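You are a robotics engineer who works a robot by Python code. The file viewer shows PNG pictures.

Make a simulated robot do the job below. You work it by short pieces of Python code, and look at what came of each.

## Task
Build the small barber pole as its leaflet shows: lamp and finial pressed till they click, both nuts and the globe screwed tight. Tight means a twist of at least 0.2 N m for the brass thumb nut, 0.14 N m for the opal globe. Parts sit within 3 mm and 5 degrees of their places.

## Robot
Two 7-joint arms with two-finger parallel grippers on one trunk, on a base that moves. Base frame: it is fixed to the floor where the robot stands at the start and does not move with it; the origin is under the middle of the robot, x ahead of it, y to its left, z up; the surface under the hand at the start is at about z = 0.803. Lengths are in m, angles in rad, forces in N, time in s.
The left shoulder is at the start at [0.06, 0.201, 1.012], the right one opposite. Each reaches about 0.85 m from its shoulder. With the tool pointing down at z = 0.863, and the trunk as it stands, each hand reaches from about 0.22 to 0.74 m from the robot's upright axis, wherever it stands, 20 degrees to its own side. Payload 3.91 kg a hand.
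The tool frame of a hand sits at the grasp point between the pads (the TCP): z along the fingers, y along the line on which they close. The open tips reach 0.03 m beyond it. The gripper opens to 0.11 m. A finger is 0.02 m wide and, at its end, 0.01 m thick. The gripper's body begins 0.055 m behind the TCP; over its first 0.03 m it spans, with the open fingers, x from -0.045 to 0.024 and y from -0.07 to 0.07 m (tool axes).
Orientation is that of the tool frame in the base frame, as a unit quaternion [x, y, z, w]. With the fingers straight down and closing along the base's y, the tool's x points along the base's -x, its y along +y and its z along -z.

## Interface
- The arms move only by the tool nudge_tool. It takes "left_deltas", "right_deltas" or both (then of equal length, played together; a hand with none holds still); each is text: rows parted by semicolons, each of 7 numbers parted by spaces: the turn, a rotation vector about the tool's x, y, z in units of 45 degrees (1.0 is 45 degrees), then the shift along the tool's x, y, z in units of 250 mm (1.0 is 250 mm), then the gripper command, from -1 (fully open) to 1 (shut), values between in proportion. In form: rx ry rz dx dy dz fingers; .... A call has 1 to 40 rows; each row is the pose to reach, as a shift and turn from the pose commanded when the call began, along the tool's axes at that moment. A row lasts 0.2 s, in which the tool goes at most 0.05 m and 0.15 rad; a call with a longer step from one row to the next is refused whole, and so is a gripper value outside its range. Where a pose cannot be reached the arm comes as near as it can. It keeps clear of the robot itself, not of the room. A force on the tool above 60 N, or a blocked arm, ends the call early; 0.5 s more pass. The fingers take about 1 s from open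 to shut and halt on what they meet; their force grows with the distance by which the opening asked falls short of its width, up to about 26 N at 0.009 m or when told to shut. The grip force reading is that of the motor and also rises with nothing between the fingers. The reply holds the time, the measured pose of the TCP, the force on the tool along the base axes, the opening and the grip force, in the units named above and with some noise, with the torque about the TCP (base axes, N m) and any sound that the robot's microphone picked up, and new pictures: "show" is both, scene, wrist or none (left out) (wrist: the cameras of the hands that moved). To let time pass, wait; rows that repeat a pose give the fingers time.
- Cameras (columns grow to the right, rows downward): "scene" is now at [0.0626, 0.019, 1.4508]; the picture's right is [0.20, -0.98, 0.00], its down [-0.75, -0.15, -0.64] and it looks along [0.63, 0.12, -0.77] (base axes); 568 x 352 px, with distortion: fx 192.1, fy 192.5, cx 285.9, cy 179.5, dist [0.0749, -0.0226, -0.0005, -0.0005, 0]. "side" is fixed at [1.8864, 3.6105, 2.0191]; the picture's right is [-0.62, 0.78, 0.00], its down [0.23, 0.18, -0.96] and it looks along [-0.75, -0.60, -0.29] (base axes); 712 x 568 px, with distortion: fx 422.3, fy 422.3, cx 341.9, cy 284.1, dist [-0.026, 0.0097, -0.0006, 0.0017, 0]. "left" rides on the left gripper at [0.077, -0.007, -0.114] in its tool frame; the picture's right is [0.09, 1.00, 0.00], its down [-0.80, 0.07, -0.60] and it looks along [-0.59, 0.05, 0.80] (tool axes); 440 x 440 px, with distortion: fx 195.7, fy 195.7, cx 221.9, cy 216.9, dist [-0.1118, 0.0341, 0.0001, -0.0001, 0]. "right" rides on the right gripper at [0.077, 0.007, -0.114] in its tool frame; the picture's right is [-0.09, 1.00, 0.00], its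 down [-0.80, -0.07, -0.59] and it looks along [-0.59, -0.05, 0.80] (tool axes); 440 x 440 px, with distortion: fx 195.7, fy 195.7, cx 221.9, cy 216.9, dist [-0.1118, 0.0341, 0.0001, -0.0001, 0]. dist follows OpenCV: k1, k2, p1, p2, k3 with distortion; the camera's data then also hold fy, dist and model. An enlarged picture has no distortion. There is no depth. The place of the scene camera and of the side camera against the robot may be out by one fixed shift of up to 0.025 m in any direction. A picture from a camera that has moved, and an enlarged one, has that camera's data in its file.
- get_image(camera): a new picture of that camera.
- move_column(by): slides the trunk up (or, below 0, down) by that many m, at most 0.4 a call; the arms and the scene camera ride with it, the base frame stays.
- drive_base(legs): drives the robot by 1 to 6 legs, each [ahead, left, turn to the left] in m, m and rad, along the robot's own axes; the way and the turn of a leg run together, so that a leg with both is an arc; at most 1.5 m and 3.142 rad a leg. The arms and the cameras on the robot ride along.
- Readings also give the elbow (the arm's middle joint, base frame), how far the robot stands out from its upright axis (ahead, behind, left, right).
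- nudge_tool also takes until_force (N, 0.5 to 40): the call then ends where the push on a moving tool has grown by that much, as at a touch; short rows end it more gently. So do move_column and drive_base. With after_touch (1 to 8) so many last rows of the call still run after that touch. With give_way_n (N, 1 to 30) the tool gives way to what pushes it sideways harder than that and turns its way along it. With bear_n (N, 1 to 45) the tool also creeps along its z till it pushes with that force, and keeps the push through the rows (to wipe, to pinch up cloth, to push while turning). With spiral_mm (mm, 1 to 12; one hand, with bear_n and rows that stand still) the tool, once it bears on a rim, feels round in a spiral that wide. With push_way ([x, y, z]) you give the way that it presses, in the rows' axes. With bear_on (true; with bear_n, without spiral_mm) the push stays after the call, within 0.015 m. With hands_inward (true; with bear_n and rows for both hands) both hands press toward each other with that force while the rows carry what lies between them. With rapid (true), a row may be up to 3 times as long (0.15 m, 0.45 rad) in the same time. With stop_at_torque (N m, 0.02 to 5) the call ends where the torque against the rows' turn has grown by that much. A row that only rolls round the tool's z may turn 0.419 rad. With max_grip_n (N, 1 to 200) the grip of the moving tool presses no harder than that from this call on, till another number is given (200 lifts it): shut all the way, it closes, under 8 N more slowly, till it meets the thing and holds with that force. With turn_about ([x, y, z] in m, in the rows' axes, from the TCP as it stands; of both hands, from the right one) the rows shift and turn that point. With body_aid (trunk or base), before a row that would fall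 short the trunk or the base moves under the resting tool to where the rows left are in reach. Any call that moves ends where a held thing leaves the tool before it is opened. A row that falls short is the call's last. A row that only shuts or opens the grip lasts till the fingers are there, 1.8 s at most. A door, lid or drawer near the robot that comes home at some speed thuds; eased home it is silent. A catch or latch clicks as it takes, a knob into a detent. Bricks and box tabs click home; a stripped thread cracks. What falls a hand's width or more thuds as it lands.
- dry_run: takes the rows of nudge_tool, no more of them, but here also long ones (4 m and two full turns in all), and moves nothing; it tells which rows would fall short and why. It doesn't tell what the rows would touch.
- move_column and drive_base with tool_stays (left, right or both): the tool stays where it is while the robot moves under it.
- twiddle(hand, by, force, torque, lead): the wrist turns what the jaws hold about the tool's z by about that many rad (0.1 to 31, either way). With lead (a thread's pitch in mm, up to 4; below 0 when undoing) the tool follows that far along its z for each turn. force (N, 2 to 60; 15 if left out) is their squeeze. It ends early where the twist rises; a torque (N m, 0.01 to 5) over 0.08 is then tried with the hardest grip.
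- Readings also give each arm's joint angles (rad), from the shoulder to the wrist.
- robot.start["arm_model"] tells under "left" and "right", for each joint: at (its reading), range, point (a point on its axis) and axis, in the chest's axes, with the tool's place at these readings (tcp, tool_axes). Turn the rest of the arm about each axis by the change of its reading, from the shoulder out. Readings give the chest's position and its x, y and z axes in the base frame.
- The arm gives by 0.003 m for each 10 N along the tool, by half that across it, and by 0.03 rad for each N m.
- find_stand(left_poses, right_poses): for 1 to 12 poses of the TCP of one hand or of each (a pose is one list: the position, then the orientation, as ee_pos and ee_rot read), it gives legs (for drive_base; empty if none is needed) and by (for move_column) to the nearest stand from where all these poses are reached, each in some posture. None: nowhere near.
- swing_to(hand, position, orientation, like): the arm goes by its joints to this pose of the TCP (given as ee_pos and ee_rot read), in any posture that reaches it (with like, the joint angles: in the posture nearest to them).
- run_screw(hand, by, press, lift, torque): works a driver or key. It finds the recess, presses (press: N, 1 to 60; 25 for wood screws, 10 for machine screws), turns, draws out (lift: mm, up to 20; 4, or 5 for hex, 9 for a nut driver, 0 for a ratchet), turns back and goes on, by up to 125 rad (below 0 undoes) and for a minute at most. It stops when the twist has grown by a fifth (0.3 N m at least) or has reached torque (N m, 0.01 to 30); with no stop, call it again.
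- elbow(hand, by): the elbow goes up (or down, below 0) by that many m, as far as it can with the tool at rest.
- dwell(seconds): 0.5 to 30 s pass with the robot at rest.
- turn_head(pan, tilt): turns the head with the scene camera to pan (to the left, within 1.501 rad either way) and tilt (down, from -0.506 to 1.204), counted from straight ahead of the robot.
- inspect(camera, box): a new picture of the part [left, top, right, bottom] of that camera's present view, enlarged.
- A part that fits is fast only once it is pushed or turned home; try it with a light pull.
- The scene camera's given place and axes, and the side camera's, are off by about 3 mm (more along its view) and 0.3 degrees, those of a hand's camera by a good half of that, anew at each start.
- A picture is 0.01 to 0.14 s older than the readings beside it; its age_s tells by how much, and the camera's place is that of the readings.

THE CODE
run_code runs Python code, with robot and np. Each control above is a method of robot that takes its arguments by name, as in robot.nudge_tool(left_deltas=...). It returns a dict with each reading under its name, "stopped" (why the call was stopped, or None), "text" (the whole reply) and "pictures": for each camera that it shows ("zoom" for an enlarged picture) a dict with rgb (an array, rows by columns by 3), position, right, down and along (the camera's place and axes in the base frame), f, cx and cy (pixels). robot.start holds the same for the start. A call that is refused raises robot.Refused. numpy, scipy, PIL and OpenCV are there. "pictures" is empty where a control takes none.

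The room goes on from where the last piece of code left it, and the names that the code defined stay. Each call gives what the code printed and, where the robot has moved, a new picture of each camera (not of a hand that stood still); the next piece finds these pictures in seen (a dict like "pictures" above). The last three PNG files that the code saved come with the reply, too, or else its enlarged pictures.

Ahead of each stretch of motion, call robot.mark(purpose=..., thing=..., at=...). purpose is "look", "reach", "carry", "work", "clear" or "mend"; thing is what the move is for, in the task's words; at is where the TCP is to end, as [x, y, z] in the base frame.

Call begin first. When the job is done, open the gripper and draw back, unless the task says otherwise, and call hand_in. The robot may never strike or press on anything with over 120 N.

Request:
begin()

```text
The code runs in /workdir/runs/start0.
t: 0.0
left_ee_pos: [0.3271, 0.3042, 1.075]
left_ee_rot: [0.0, 1.0, 0.0, -0.001]
left_force: [-0.6, -0.3, 0.0]
left_ft_torque: [0.02, 0.02, 0.0]
left_gripper_width: 0.1098
left_finger_force: 0.0
left_joint angles: [0.075, -0.127, 0.054, 1.855, -0.347, 1.415, 0.033]
left_elbow: [0.0182, 0.3168, 1.3259]
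right_ee_pos: [0.3094, 0.0019, 1.0877]
right_ee_rot: [0.0, 1.0, -0.001, 0.0]
right_force: [-0.6, -0.5, 0.1]
right_ft_torque: [-0.01, -0.04, 0.01]
right_gripper_width: 0.1099
right_finger_force: 0.1
right_joint angles: [-0.738, 0.288, 0.148, 1.716, -0.264, 1.422, 0.962]
right_elbow: [0.131, -0.251, 1.3391]
trunk travel left (down, up): [-0.456, 0.134]
robot x, y, heading: [-0.0023, -0.0019, -0.002]
stands out: [0.371, 0.287, 0.375, 0.32]
chest position: [0.0005, 0.001, 1.0125]
chest axes: [[1.0, 0.0, -0.001], [0.0, 1.0, -0.0006], [0.001, 0.0006, 1.0]]
head pan, tilt: [0.197, 0.874]
at 0 s; pictures: scene, right, left, side
```

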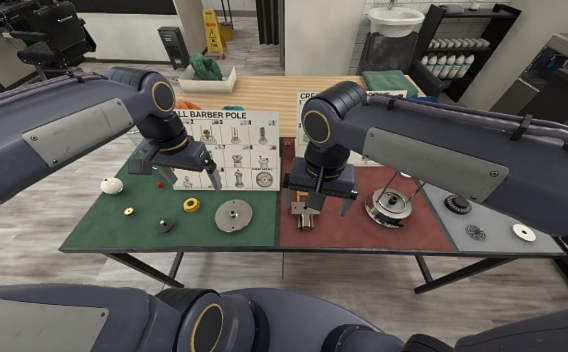

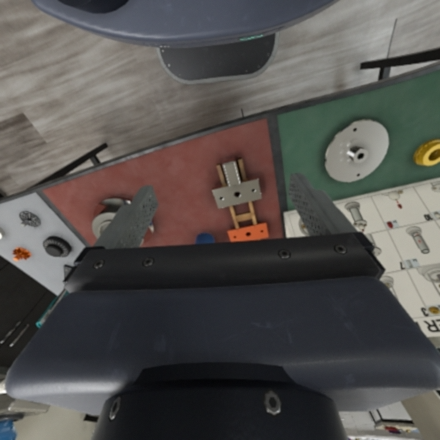

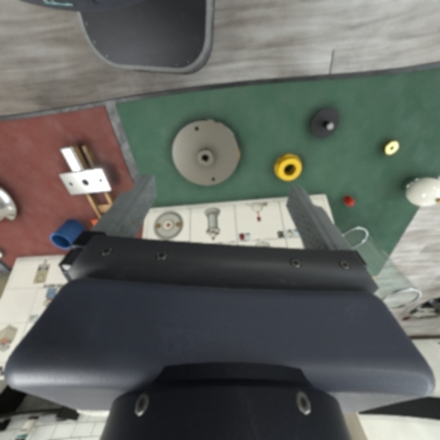

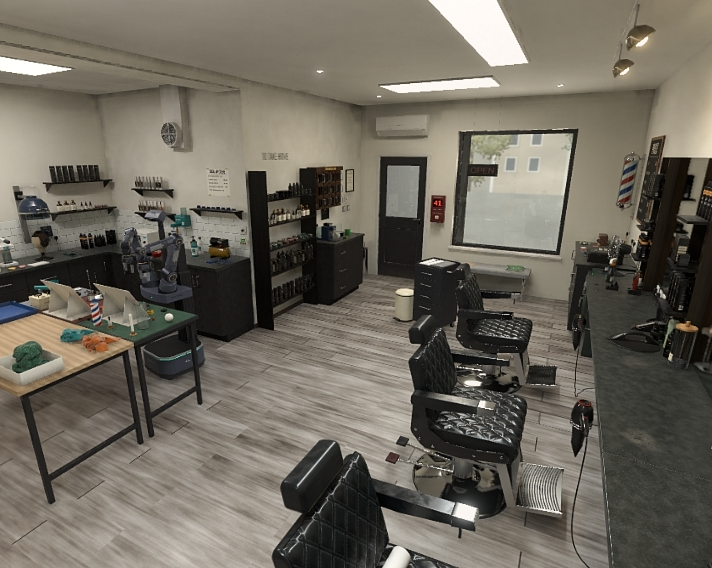

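```python
from PIL import Image
import cv2, json
print(robot.start.keys())
print(robot.start["arm_model"])
def save(p,name): Image.fromarray(np.asarray(p['rgb']).astype(np.uint8)).save(name)
def zoom(cam,box,name=None):
    r=robot.inspect(camera=cam,box=list(box))
    p=r['pictures']['zoom']
    if name: save(p,name)
    return p
z1=zoom('scene',[165,100,290,200],'a.png')
print({k:v for k,v in z1.items() if k!='rgb'}, z1['rgb'].shape)
z2=zoom('scene',[80,130,280,255],'b.png')
z3=zoom('side',[60,265,200,365],'c.png')
```

```text
dict_keys(['stopped', 'text', 't', 'left_ee_pos', 'left_ee_rot', 'left_force', 'left_ft_torque', 'left_gripper_width', 'left_finger_force', 'left_joint angles', 'left_elbow', 'right_ee_pos', 'right_ee_rot', 'right_force', 'right_ft_torque', 'right_gripper_width', 'right_finger_force', 'right_joint angles', 'right_elbow', 'trunk travel left (down, up)', 'robot x, y, heading', 'stands out', 'chest position', 'chest axes', 'head pan, tilt', 'pictures', 'arm_model'])
{'left': {'at': [0.07522, -0.12723, 0.05463, 1.85459, -0.34732, 1.41599, 0.03334], 'range': [[-2.25147, 2.25147], [-1.46608, 2.05949], [-2.56563, 2.56563], [0.03491, 2.6529], [-2.86234, 2.86234], [-2.00713, 2.00713], [-3.00197, 3.00197]], 'point': [[0.0592, 0.1457, -0.1508], [0.059, 0.2008, 0.0004], [0.0461, 0.2343, 0.0952], [0.0159, 0.3125, 0.3165], [0.1145, 0.3093, 0.3012], [0.3241, 0.3023, 0.2687], [0.3241, 0.3023, 0.1987]], 'axis': [[-0.0009, 0.3423, 0.9396], [-0.0748, 0.9369, -0.3414], [0.1275, -0.3306, -0.9351], [-0.0207, 0.9417, -0.3358], [-0.9877, 0.0329, 0.1531], [0.0334, 0.9994, 0.0007], [-0.001, -0.0006, 1.0]], 'slides': [False, False, False, False, False, False, False], 'tcp': [0.3243, 0.3024, 0.0637], 'tool_axes': [[-1.0, 0.0, -0.001], [0.0, 1.0, 0.0006], [0.001, 0.0006, -1.0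]]}, 'right': {'at': [-0.73758, 0.2878, 0.14783, 1.71601, -0.26337, 1.42279, 0.96115], 'range': [[-2.25147, 2.25147], [-1.46608, 2.05949], [-2.56563, 2.56563], [0.03491, 2.6529], [-2.86234, 2.86234], [-2.00713, 2.00713], [-3.00197, 3.00197]], 'point': [[0.0592, -0.1467, -0.151], [0.059, -0.202, 0.0002], [0.0802, -0.2172, 0.0981], [0.1297, -0.2527, 0.3268], [0.1862, -0.1717, 0.3122], [0.3064, 0.0003, 0.2811], [0.3064, 0.0004, 0.2111]], 'axis': [[0.0009, 0.3435, -0.9392], [-0.6728, 0.695, 0.2535], [0.2092, -0.15, 0.9663], [-0.77, 0.5839, 0.2573], [0.5662, 0.8111, -0.1464], [-0.82, 0.5724, -0.0002], [0.0008, 0.0007, -1.0]], 'slides': [False, False, False, False, False, False, False], 'tcp': [0.3065, 0.0005, 0.0761], 'tool_axes': [[-1.0, -0.0002, -0.0008], [-0.0002, 1.0, 0.0007], [0.0008, 0.0007, -1.0]]}}
{'position': array([0.0626, 0.019 , 1.4508]), 'right': array([ 1.952e-01, -9.808e-01,  4.000e-04]), 'down': array([-0.7534, -0.1502, -0.6401]), 'along': array([ 0.6279,  0.1246, -0.7683]), 'f': 683.0, 'cx': 486.0, 'cy': 278.3, 'age_s': 0.09} (351, 568, 3)
at 0 s; pictures: a.png, b.png, c.png
```

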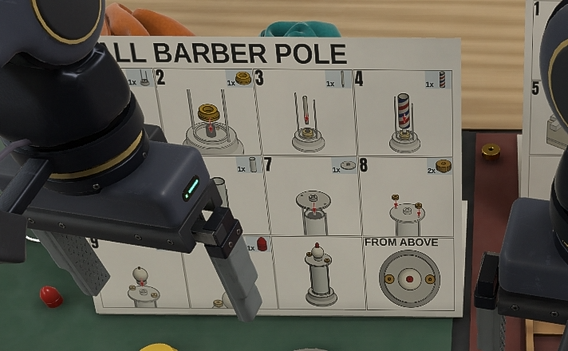

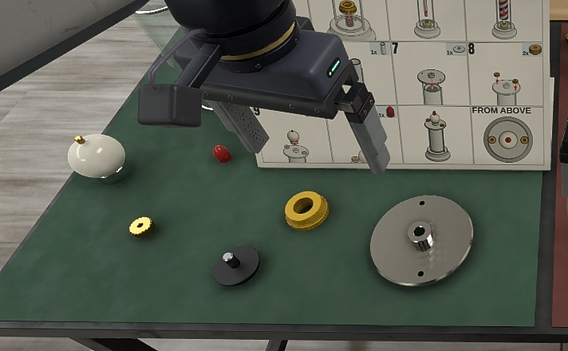

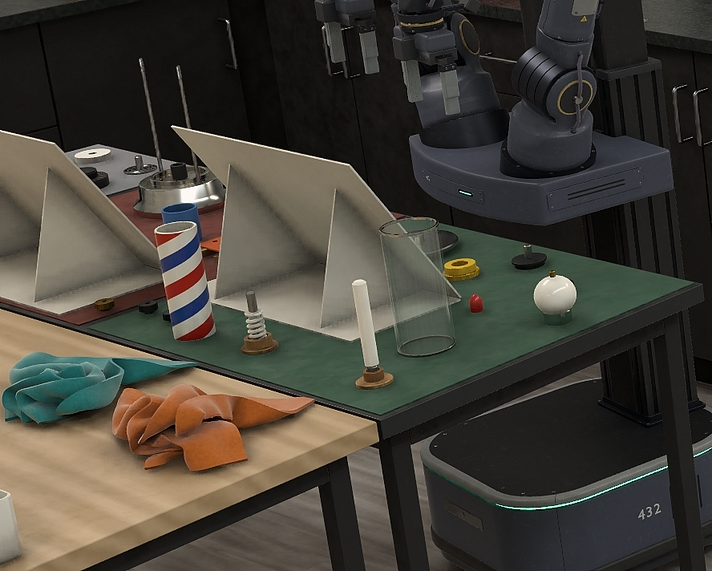

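```python
z1=zoom('scene',[195,115,280,170],'a.png')
z2=zoom('scene',[200,143,282,195],'b.png')
z3=zoom('scene',[270,80,568,265],'c.png')
```

```text
at 0 s; pictures: a.png, b.png, c.png
```

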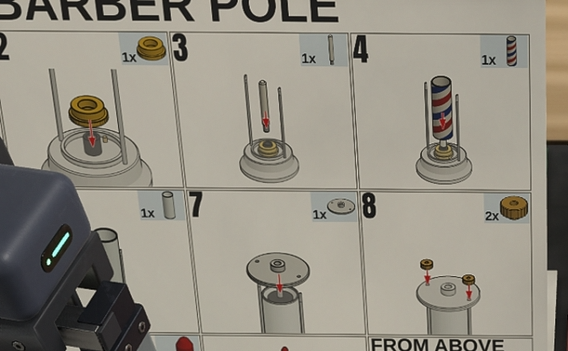

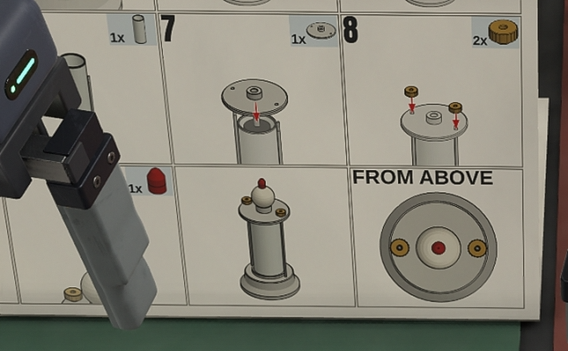

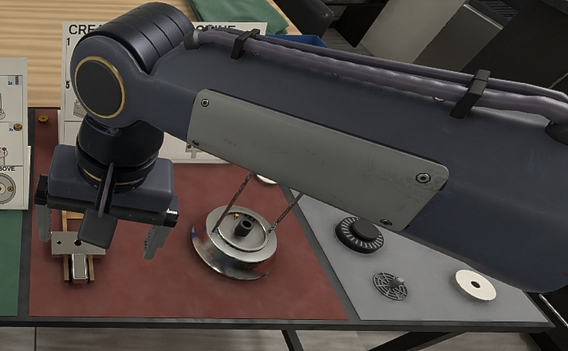

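```python
z1=zoom('side',[20,265,120,345],'a.png')
z2=zoom('left',[130,90,440,320],'b.png')
z3=zoom('right',[270,140,440,330],'c.png')
```

```text
at 0 s; pictures: a.png, b.png, c.png
```

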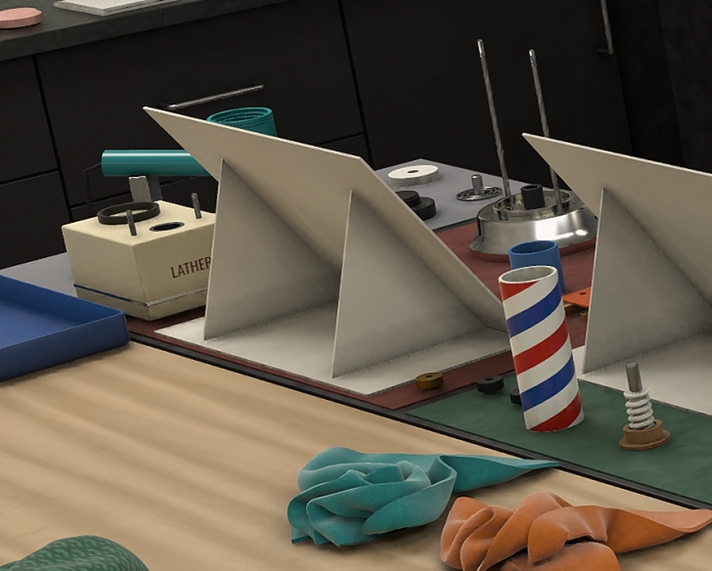

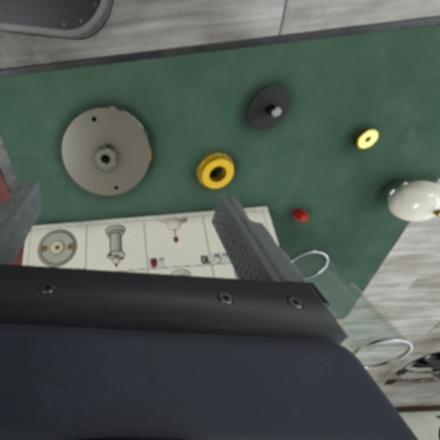

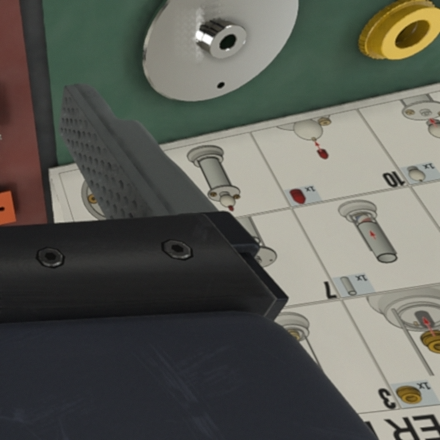

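```python
def savez(p,name,rot=0,sc=1):
    im=Image.fromarray(np.asarray(p['rgb']).astype(np.uint8))
    if rot: im=im.rotate(rot,expand=True)
    if sc!=1: im=im.resize((int(im.width*sc),int(im.height*sc)),Image.BICUBIC)
    im.save(name)
savez(zoom('right',[350,170,440,260]),'a.png',180,2)
savez(zoom('right',[370,230,440,330]),'b.png',180,2)
savez(zoom('scene',[165,112,230,152]),'c.png',0,1.6)
```

```text
at 0 s; pictures: a.png, b.png, c.png
```

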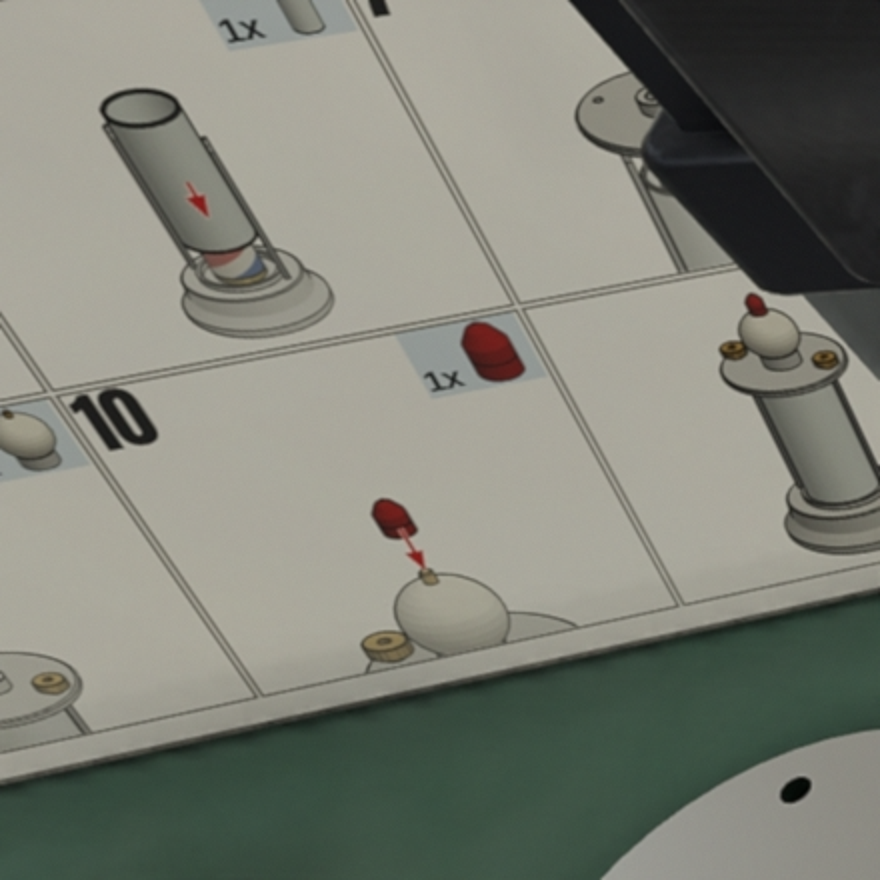

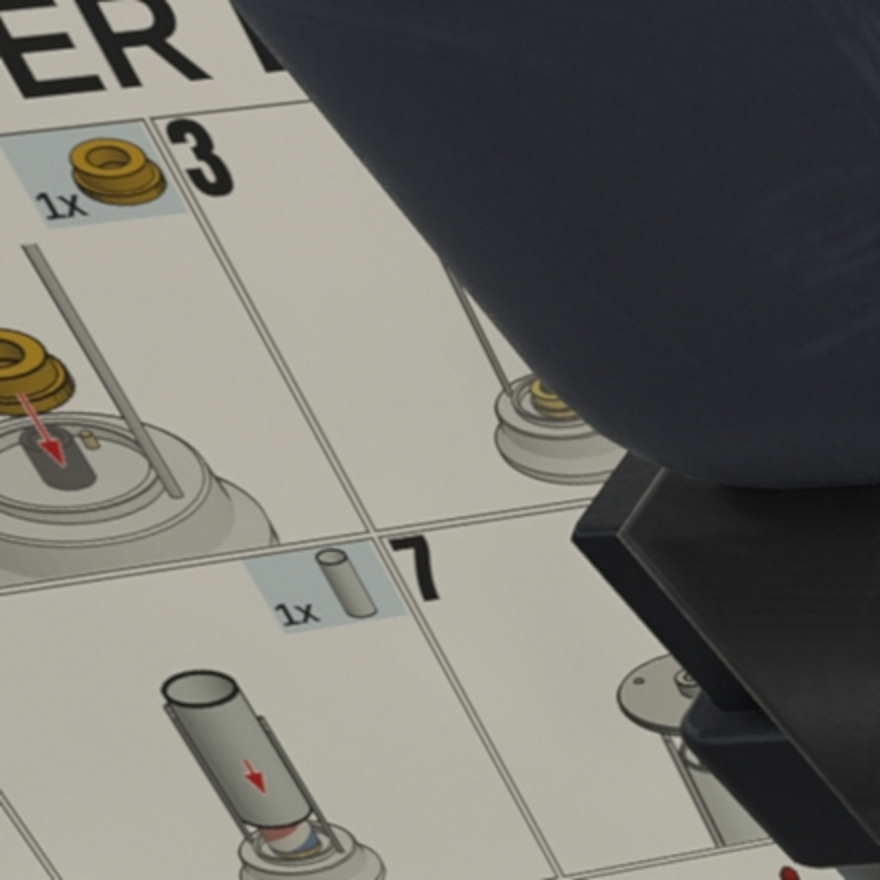

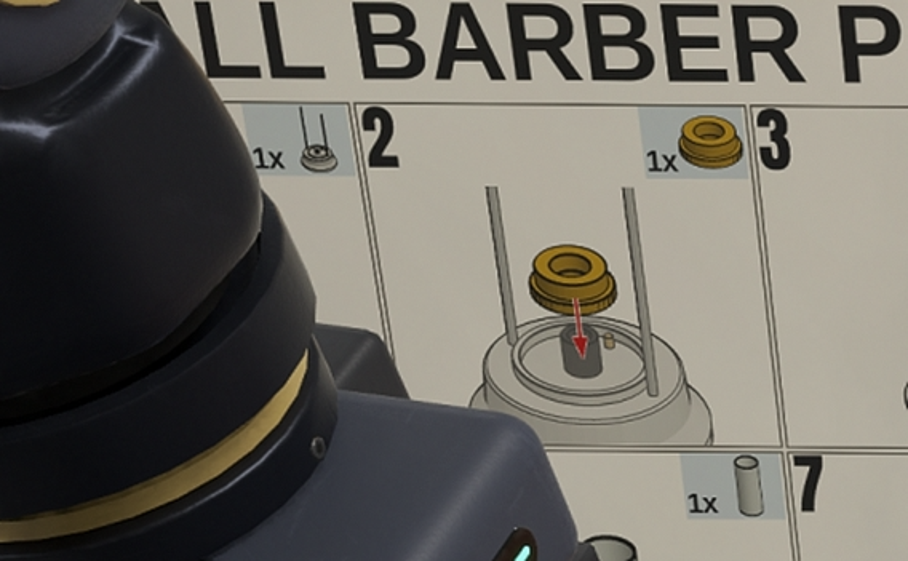

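```python
savez(zoom('left',[225,175,335,265]),'a.png',180,2)
savez(zoom('scene',[165,155,230,195]),'b.png',0,1.6)
savez(zoom('scene',[350,165,450,235]),'c.png',0,1.6)
```

```text
at 0 s; pictures: a.png, b.png, c.png
```

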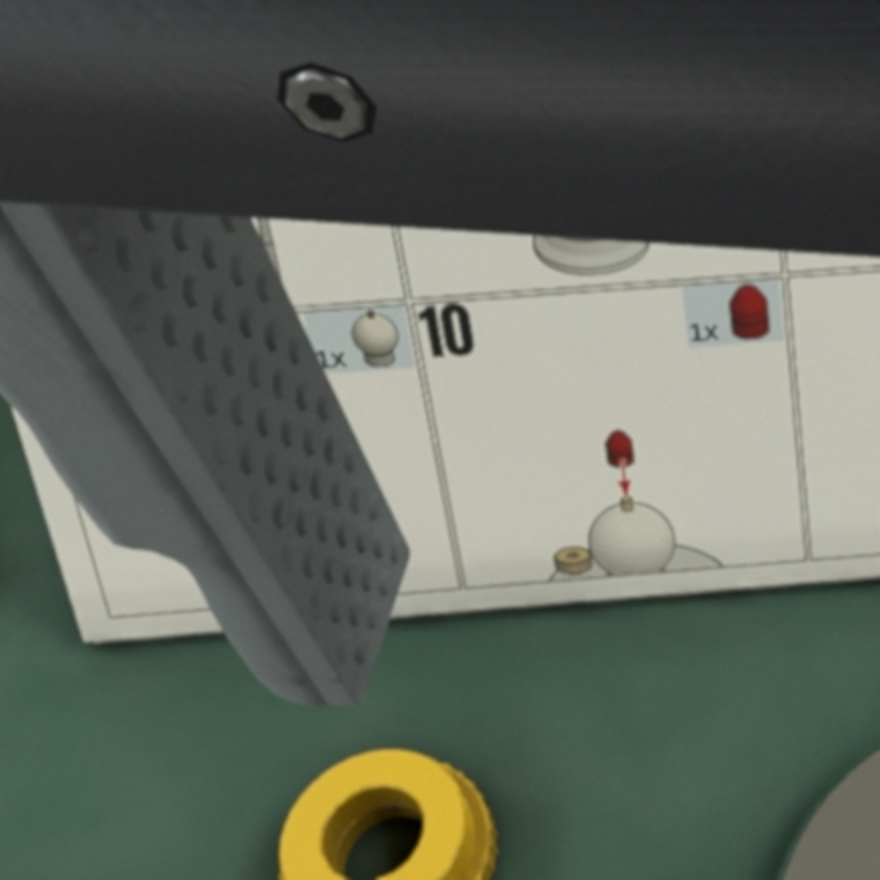

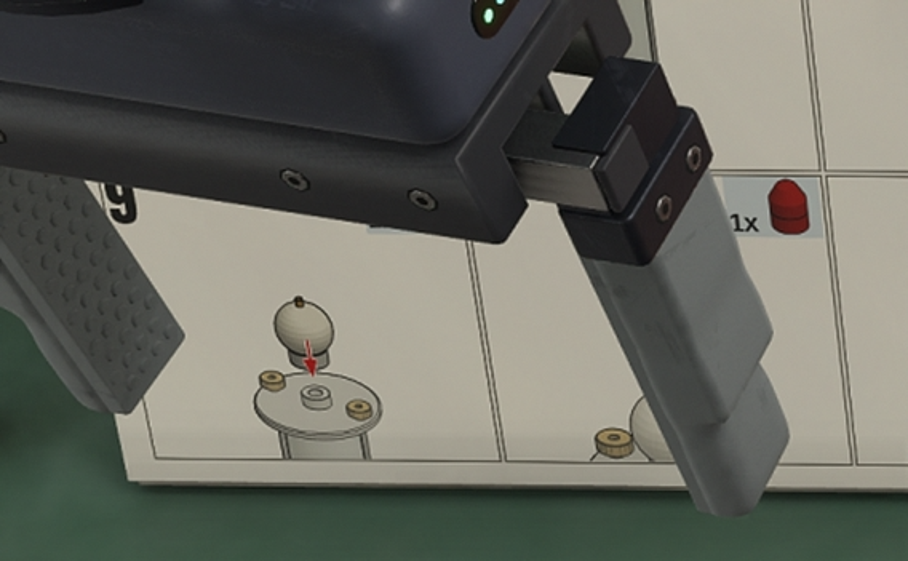

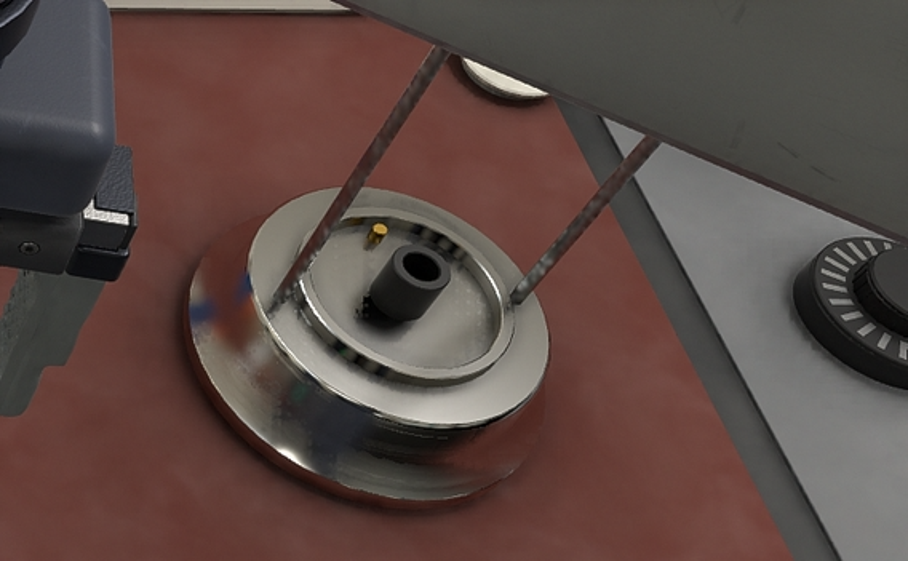

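```python
from scipy.spatial.transform import Rotation as R
from scipy.optimize import least_squares
np.set_printoptions(precision=4,suppress=True,linewidth=160)
for c,p in robot.start['pictures'].items(): print(c,{k:v for k,v in p.items() if k!='rgb'})
def ray(p,u,v):
    f=p['f']; fy=p.get('fy',f)
    if p.get('dist') is not None and np.any(p.get('dist')):
        K=np.array([[f,0,p['cx']],[0,fy,p['cy']],[0,0,1.]])
        x,y=cv2.undistortPoints(np.array([[[u,v]]],float),K,np.array(p['dist'],float)).ravel()
    else:
        x,y=(u-p['cx'])/f,(v-p['cy'])/fy
    d=x*np.array(p['right'])+y*np.array(p['down'])+np.array(p['along'])
    return np.array(p['position'],float)+p.get('shift',0),d/np.linalg.norm(d)
def atz(p,u,v,z):
    o,d=ray(p,u,v); return o+d*(z-o[2])/d[2]
def proj(p,X):
    X=np.atleast_2d(X)-np.array(p['position'])-p.get('shift',0)
    M=np.array([p['right'],p['down'],p['along']]).T
    c=np.linalg.solve(M,X.T).T
    x,y=c[:,0]/c[:,2],c[:,1]/c[:,2]
    if p.get('dist') is not None and np.any(p.get('dist')):
        k1,k2,p1,p2,k3=p['dist']; r2=x*x+y*y; s=1+k1*r2+k2*r2**2+k3*r2**3
        x,y=x*s+2*p1*x*y+p2*(r2+2*x*x), y*s+p1*(r2+2*y*y)+2*p2*x*y
    return np.stack([p['f']*x+p['cx'],p.get('fy',p['f'])*y+p['cy']],1)
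def tri(obs):
    A=np.zeros((3,3));b=np.zeros(3);rs=[ray(*o) for o in obs]
    for o,d in rs:
        P=np.eye(3)-np.outer(d,d);A+=P;b+=P@o
    X=np.linalg.solve(A,b)
    return X,np.array([np.linalg.norm(np.cross(X-o,d)) for o,d in rs])
S=robot.start['pictures']
for n,(u,v,z) in dict(base=(387,212,.81),ring=(192,205,.812),plate=(233,215,.805),cap=(166,226,.808),nut1=(129,211,.81),globe=(112,186,.84),fin=(160,185,.81),nut2=(287,141,.81)).items():
    print(n,atz(S['scene'],u,v,z))
for n,(u,v,z) in dict(ring=(288,167,.812),plate=(206,153,.805),cap=(324,122,.808),nut1=(391,147,.81),globe=(425,192,.84),fin=(349,201,.81)).items():
    print('L',n,atz(S['left'],u,v,z))
def grid(p,name,sc=2,step=50,pts=None,lines=None):
    im=cv2.resize(np.asarray(p['rgb']).astype(np.uint8),None,fx=sc,fy=sc,interpolation=cv2.INTER_CUBIC)
    h,w=p['rgb'].shape[:2]
    T=lambda a:(np.asarray(a)+.5)*sc-.5
    if step:
        for u in range(0,w,step):
            cv2.line(im,(int(T(u)),0),(int(T(u)),8),(255,255,0),1); cv2.putText(im,str(u),(int(T(u))+2,20),0,.4,(255,255,0),1)
        for v in range(0,h,step):
            cv2.line(im,(0,int(T(v))),(8,int(T(v))),(255,255,0),1); cv2.putText(im,str(v),(10,int(T(v))+4),0,.4,(255,255,0),1)
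    if pts is not None:
        for q in proj(p,np.array(pts)):
            if np.all(np.abs(q)<5000): cv2.circle(im,tuple(int(round(x)) for x in T(q)),1,(255,0,255),-1)
    Image.fromarray(im).save(name)
PA=zoom('scene',[175,185,265,240]); grid(PA,'a.png')
PB=zoom('left',[160,105,255,200]); grid(PB,'b.png')
PC=zoom('right',[310,105,405,200]); grid(PC,'c.png')
```

```text
scene {'position': array([0.0626, 0.019 , 1.4508]), 'right': array([ 0.1952, -0.9808,  0.0004]), 'down': array([-0.7534, -0.1502, -0.6401]), 'along': array([ 0.6279,  0.1246, -0.7683]), 'f': 192.1, 'cx': 285.9, 'cy': 179.5, 'fy': 192.5, 'dist': array([ 0.0749, -0.0226, -0.0005, -0.0005,  0.    ]), 'model': 'radial', 'age_s': 0.09}
right {'position': array([0.2325, 0.0089, 1.2009]), 'right': array([0.0875, 0.9961, 0.0003]), 'down': array([ 0.8018, -0.0707,  0.5934]), 'along': array([ 0.5912, -0.0517, -0.805 ]), 'f': 195.7, 'cx': 221.9, 'cy': 216.9, 'fy': 195.7, 'dist': array([-0.1118,  0.0341,  0.0001, -0.0001,  0.    ]), 'model': 'radial', 'age_s': 0.104}
left {'position': array([0.2487, 0.2955, 1.188 ]), 'right': array([-0.0885,  0.9961,  0.0011]), 'down': array([0.8029, 0.0707, 0.5918]), 'along': array([ 0.5894,  0.0532, -0.8061]), 'f': 195.7, 'cx': 221.9, 'cy': 216.9, 'fy': 195.7, 'dist': array([-0.1118,  0.0341,  0.0001, -0.0001,  0.    ]), 'model': 'radial', 'age_s': 0.079}
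side {'position': array([1.8864, 3.6105, 2.0191]), 'right': array([-0.6225,  0.7826,  0.    ]), 'down': array([ 0.2286,  0.1818, -0.9564]), 'along': array([-0.7485, -0.5953, -0.2921]), 'f': 422.3, 'cx': 341.9, 'cy': 284.1, 'fy': 422.3, 'dist': array([-0.026 ,  0.0097, -0.0006,  0.0017,  0.    ]), 'model': 'radial', 'age_s': 0.084}
base [ 0.5052 -0.2792  0.81  ]
ring [0.3895 0.451  0.812 ]
plate [0.3811 0.2852 0.805 ]
cap [0.295  0.4978 0.808 ]
nut1 [0.3247 0.6611 0.81  ]
globe [0.3984 0.769  0.84  ]
fin [0.4556 0.6267 0.81  ]
nut2 [0.8419 0.168  0.81  ]
L ring [0.3858 0.4436 0.812 ]
L plate [0.3753 0.2756 0.805 ]
L cap [0.2932 0.4894 0.808 ]
L nut1 [0.3198 0.6465 0.81  ]
L globe [0.3963 0.7572 0.84  ]
L fin [0.4523 0.6156 0.81  ]
at 0 s; pictures: a.png, b.png, c.png
```

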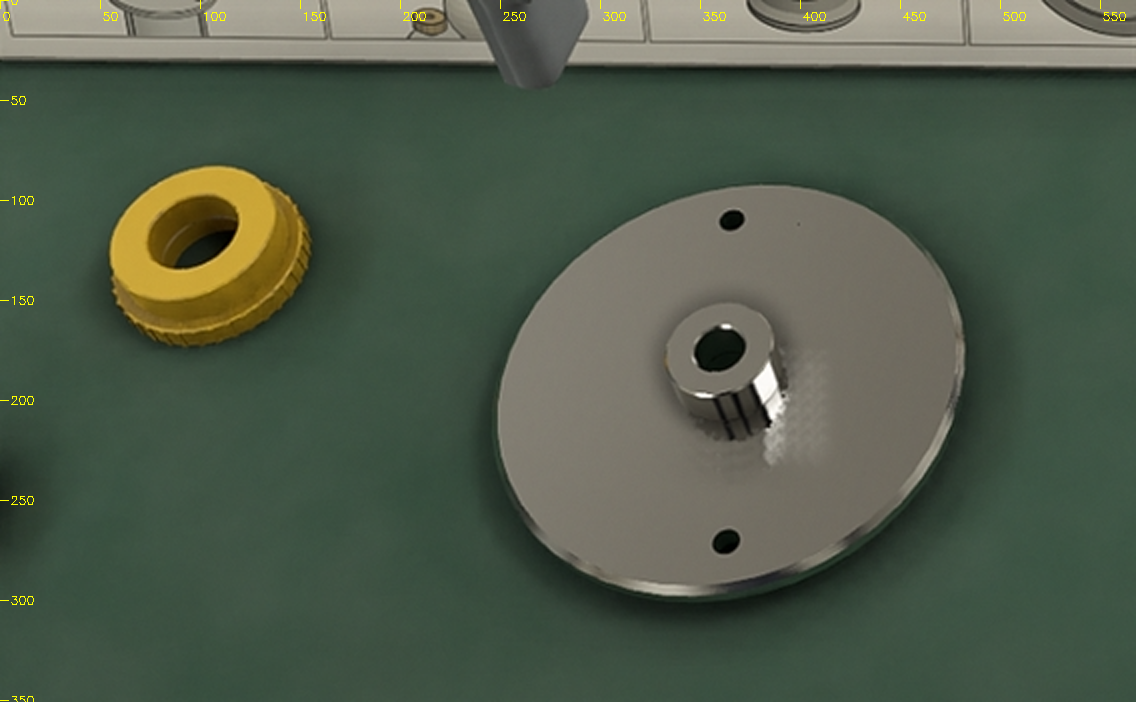

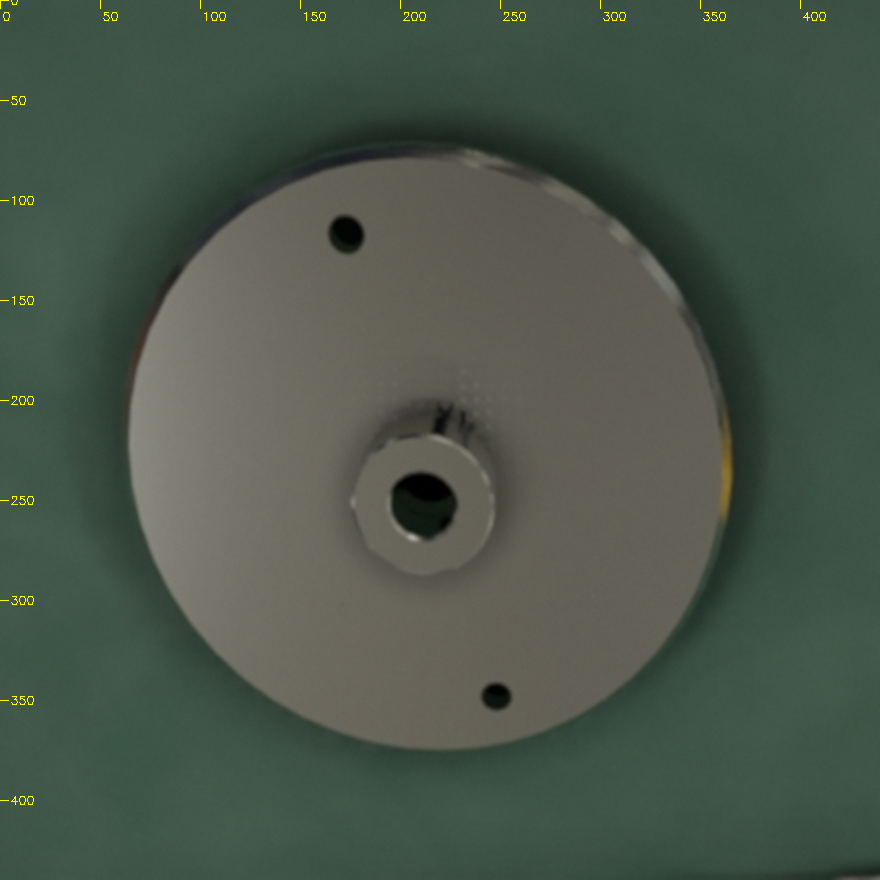

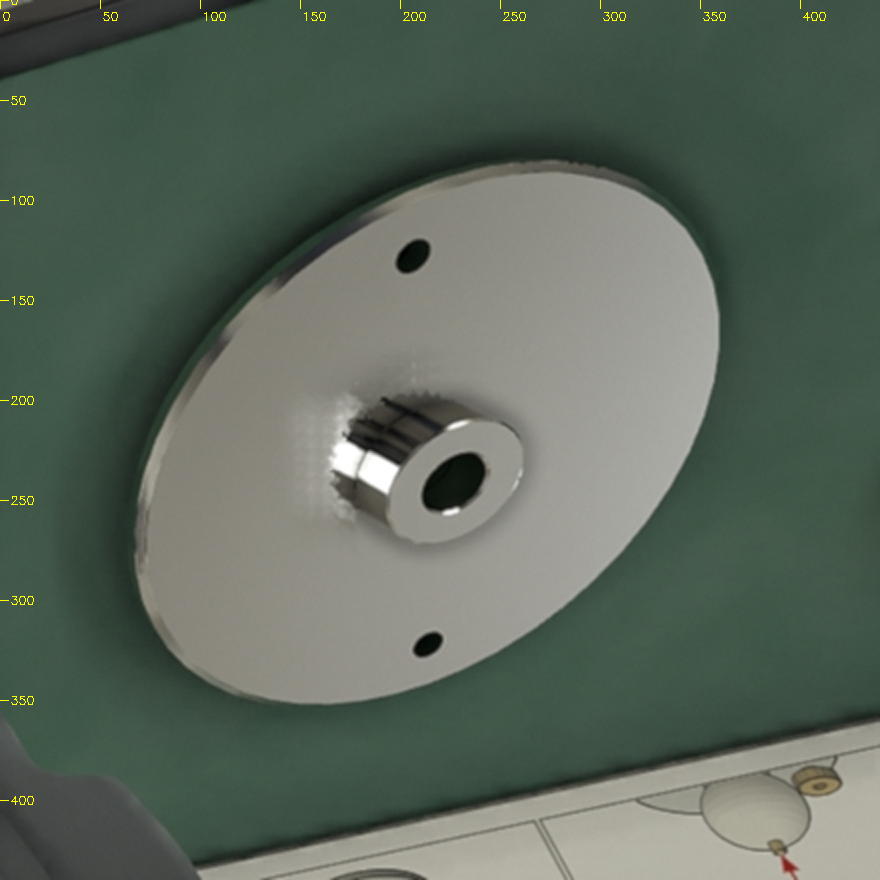

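```python
for n,a,b,c in [('far',(365.7,109.7),(248,348),(213.5,322)),('near',(362.8,270.5),(172.9,116.8),(206.3,127.8)),('boss',(359.7,173.7),(211.5,252),(226.7,240.5))]:
    X,e=tri([(PB,*b),(PC,*c)]); print(n,X,e,'scene',atz(PA,*a,X[2])-X)
PD=zoom('side',[85,290,160,345]); grid(PD,'a.png',1.6)
PE=zoom('scene',[92,168,187,238]); grid(PE,'b.png')
PF=zoom('side',[60,200,260,460]); grid(PF,'c.png',1.6)
```

```text
far [0.4252 0.2934 0.818 ] [0.0004 0.0004] scene [0.0031 0.0047 0.    ]
near [0.3277 0.2574 0.8182] [0.0004 0.0004] scene [ 0.0005  0.0039 -0.    ]
boss [0.3763 0.2755 0.8313] [0.0004 0.0004] scene [0.0025 0.0044 0.    ]
at 0 s; pictures: a.png, b.png, c.png
```

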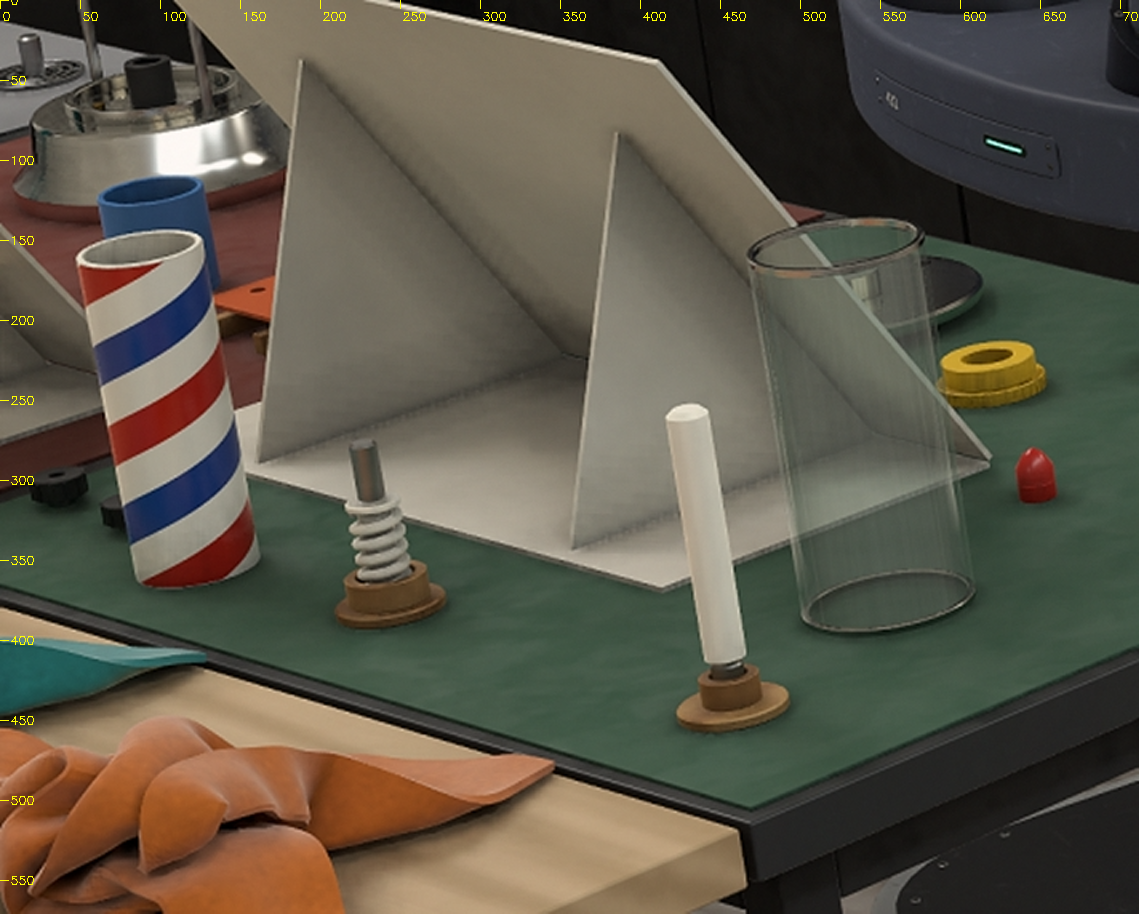

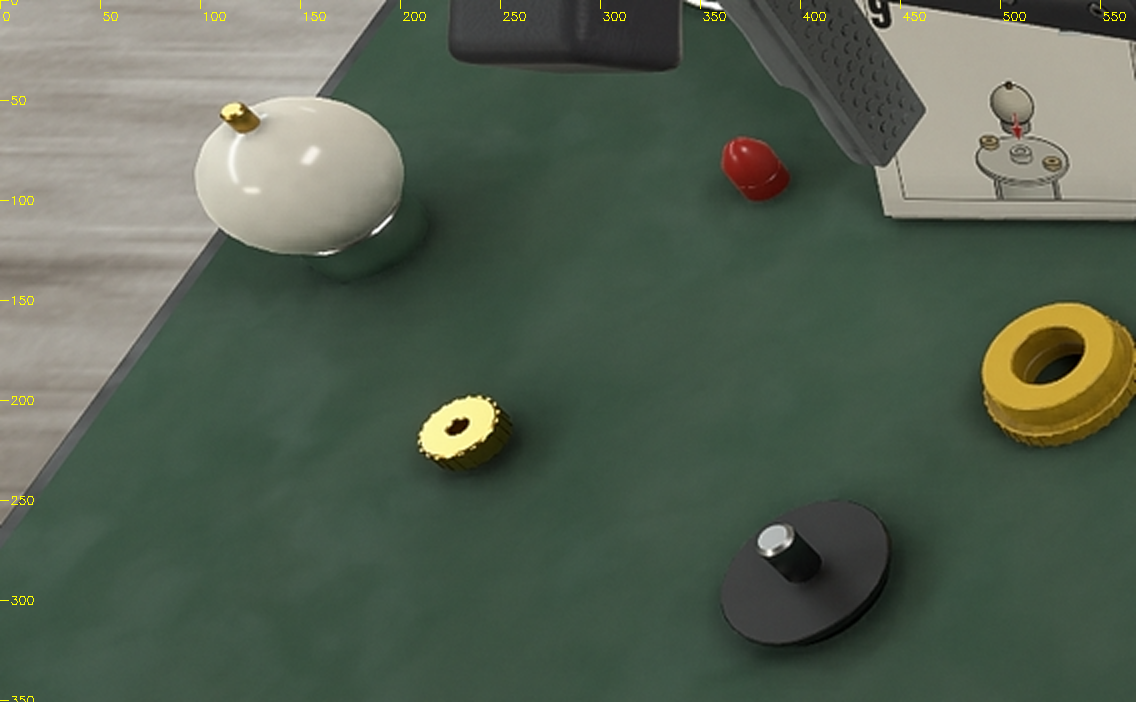

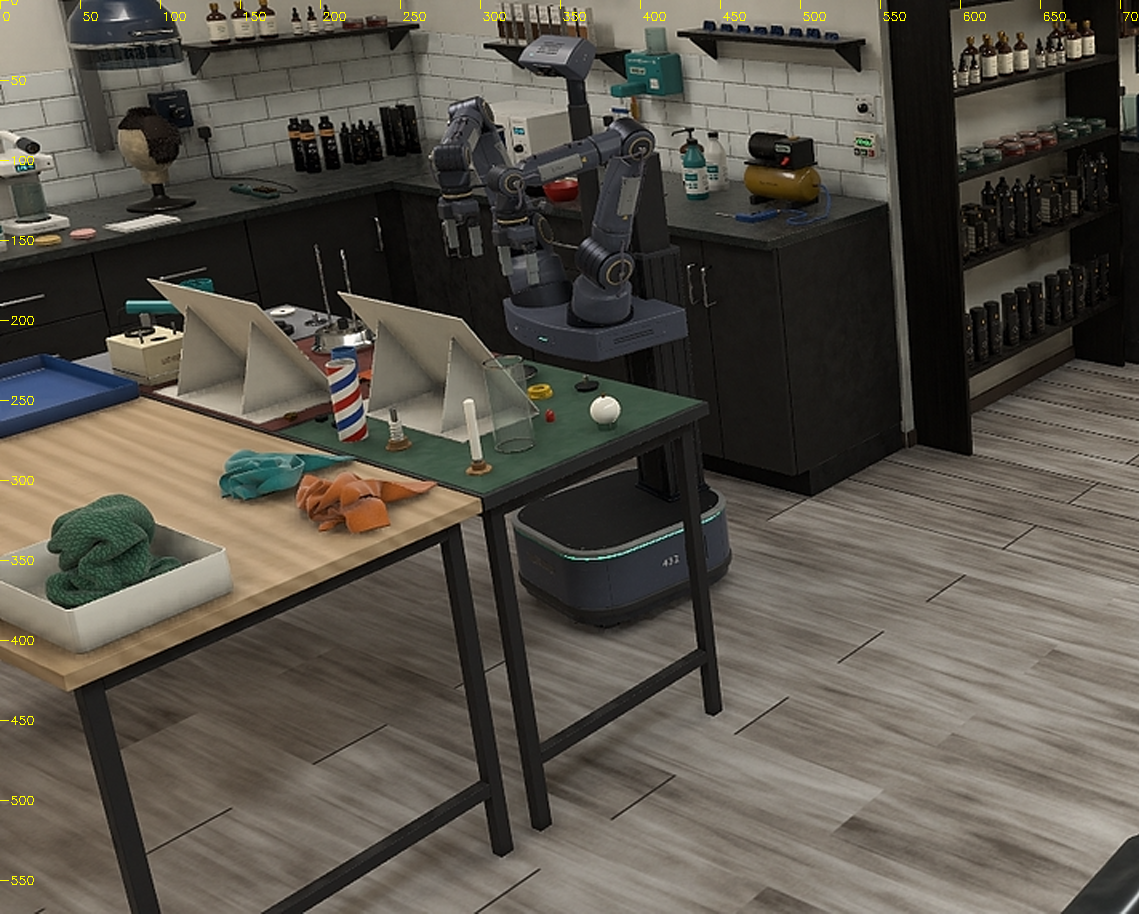

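```python
PG=zoom('left',[265,95,440,235]); grid(PG,'a.png')
PH=zoom('side',[130,295,205,350]); grid(PH,'b.png',1.6)
PI=zoom('side',[60,268,140,335]); grid(PI,'c.png',1.6)
```

```text
at 0 s; pictures: a.png, b.png, c.png
```

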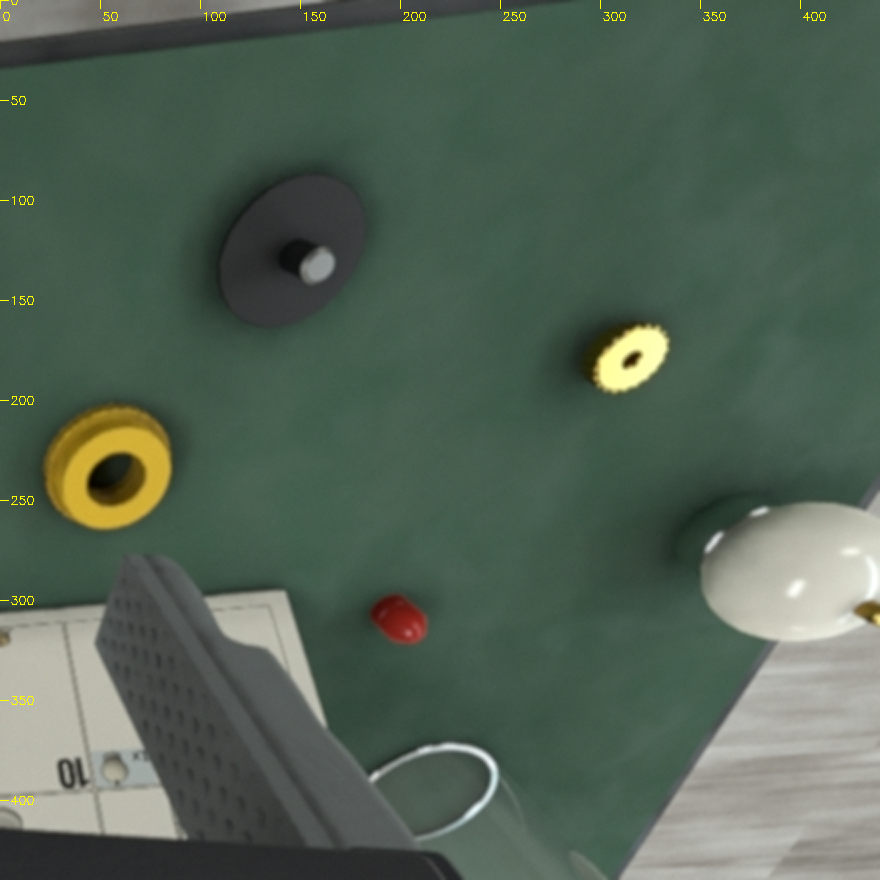

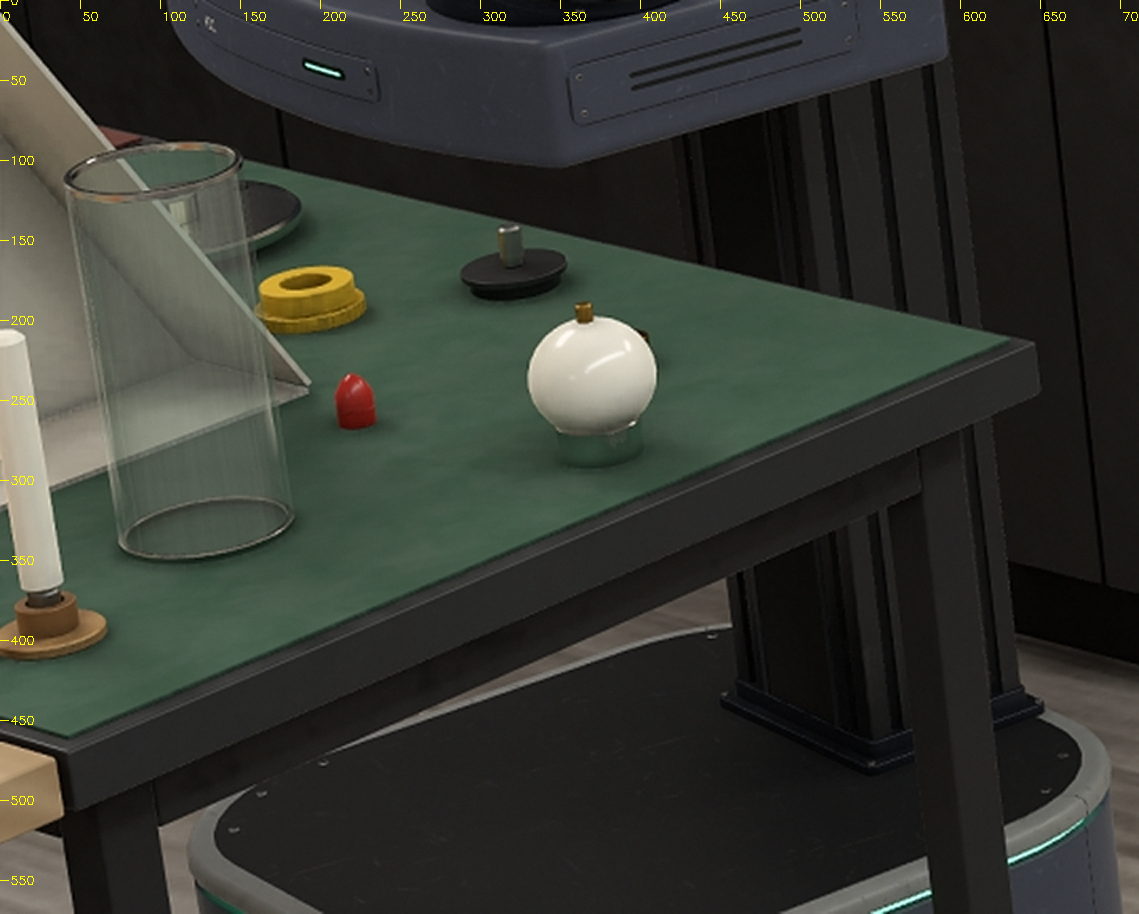

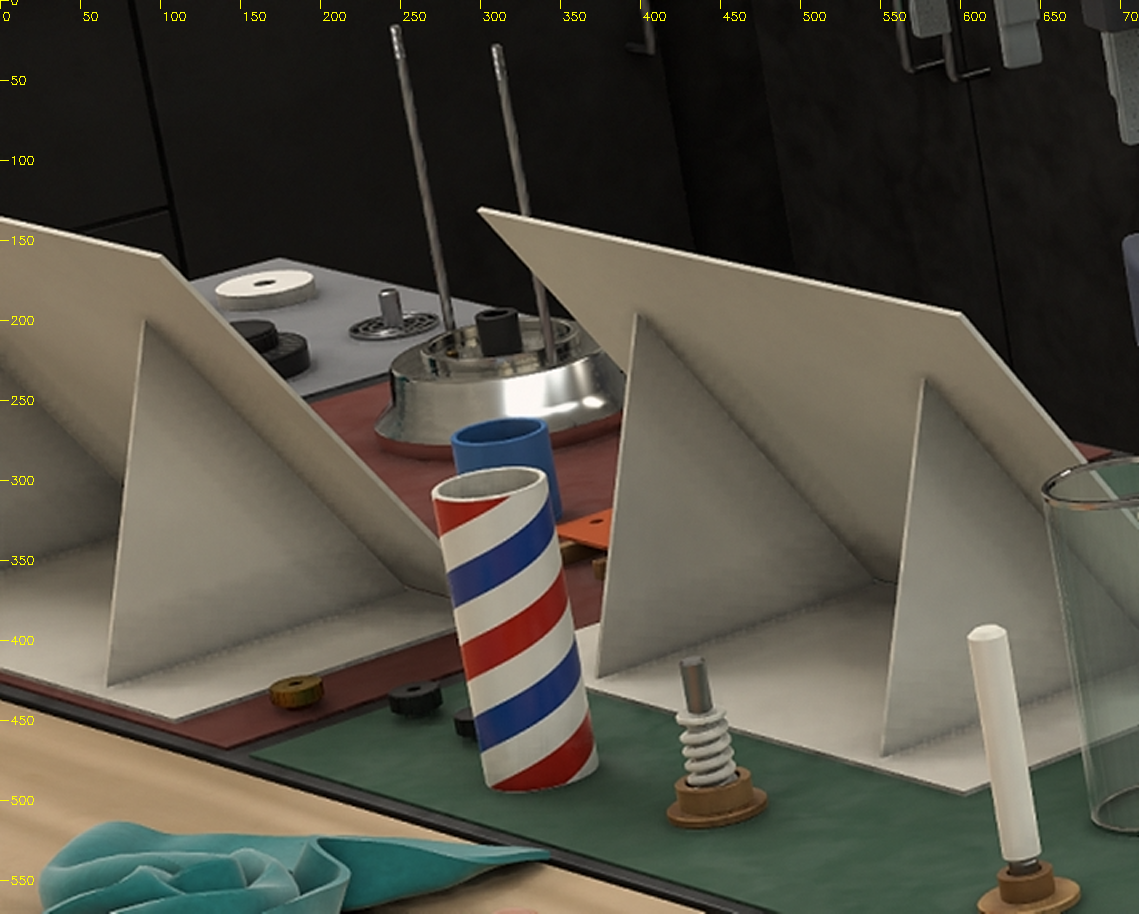

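```python
PJ=zoom('scene',[345,172,440,231]); grid(PJ,'a.png')
PK=zoom('scene',[245,98,340,157]); grid(PK,'b.png')
PL=zoom('side',[100,225,200,300]); grid(PL,'c.png',1.6)
for i in range(4):
    r=robot.get_image(camera='left'); print(r.keys() if i==0 else '', r['pictures']['left']['position'], r.get('left_ee_pos'))
print(r['text'])
```

```text
dict_keys(['stopped', 'text', 'taken', 'pictures']) [0.2487 0.2955 1.188 ] None
 [0.2487 0.2955 1.188 ] None
 [0.2487 0.2955 1.188 ] None
 [0.2487 0.2955 1.188 ] None
taken
at 0 s; pictures: a.png, b.png, c.png
```

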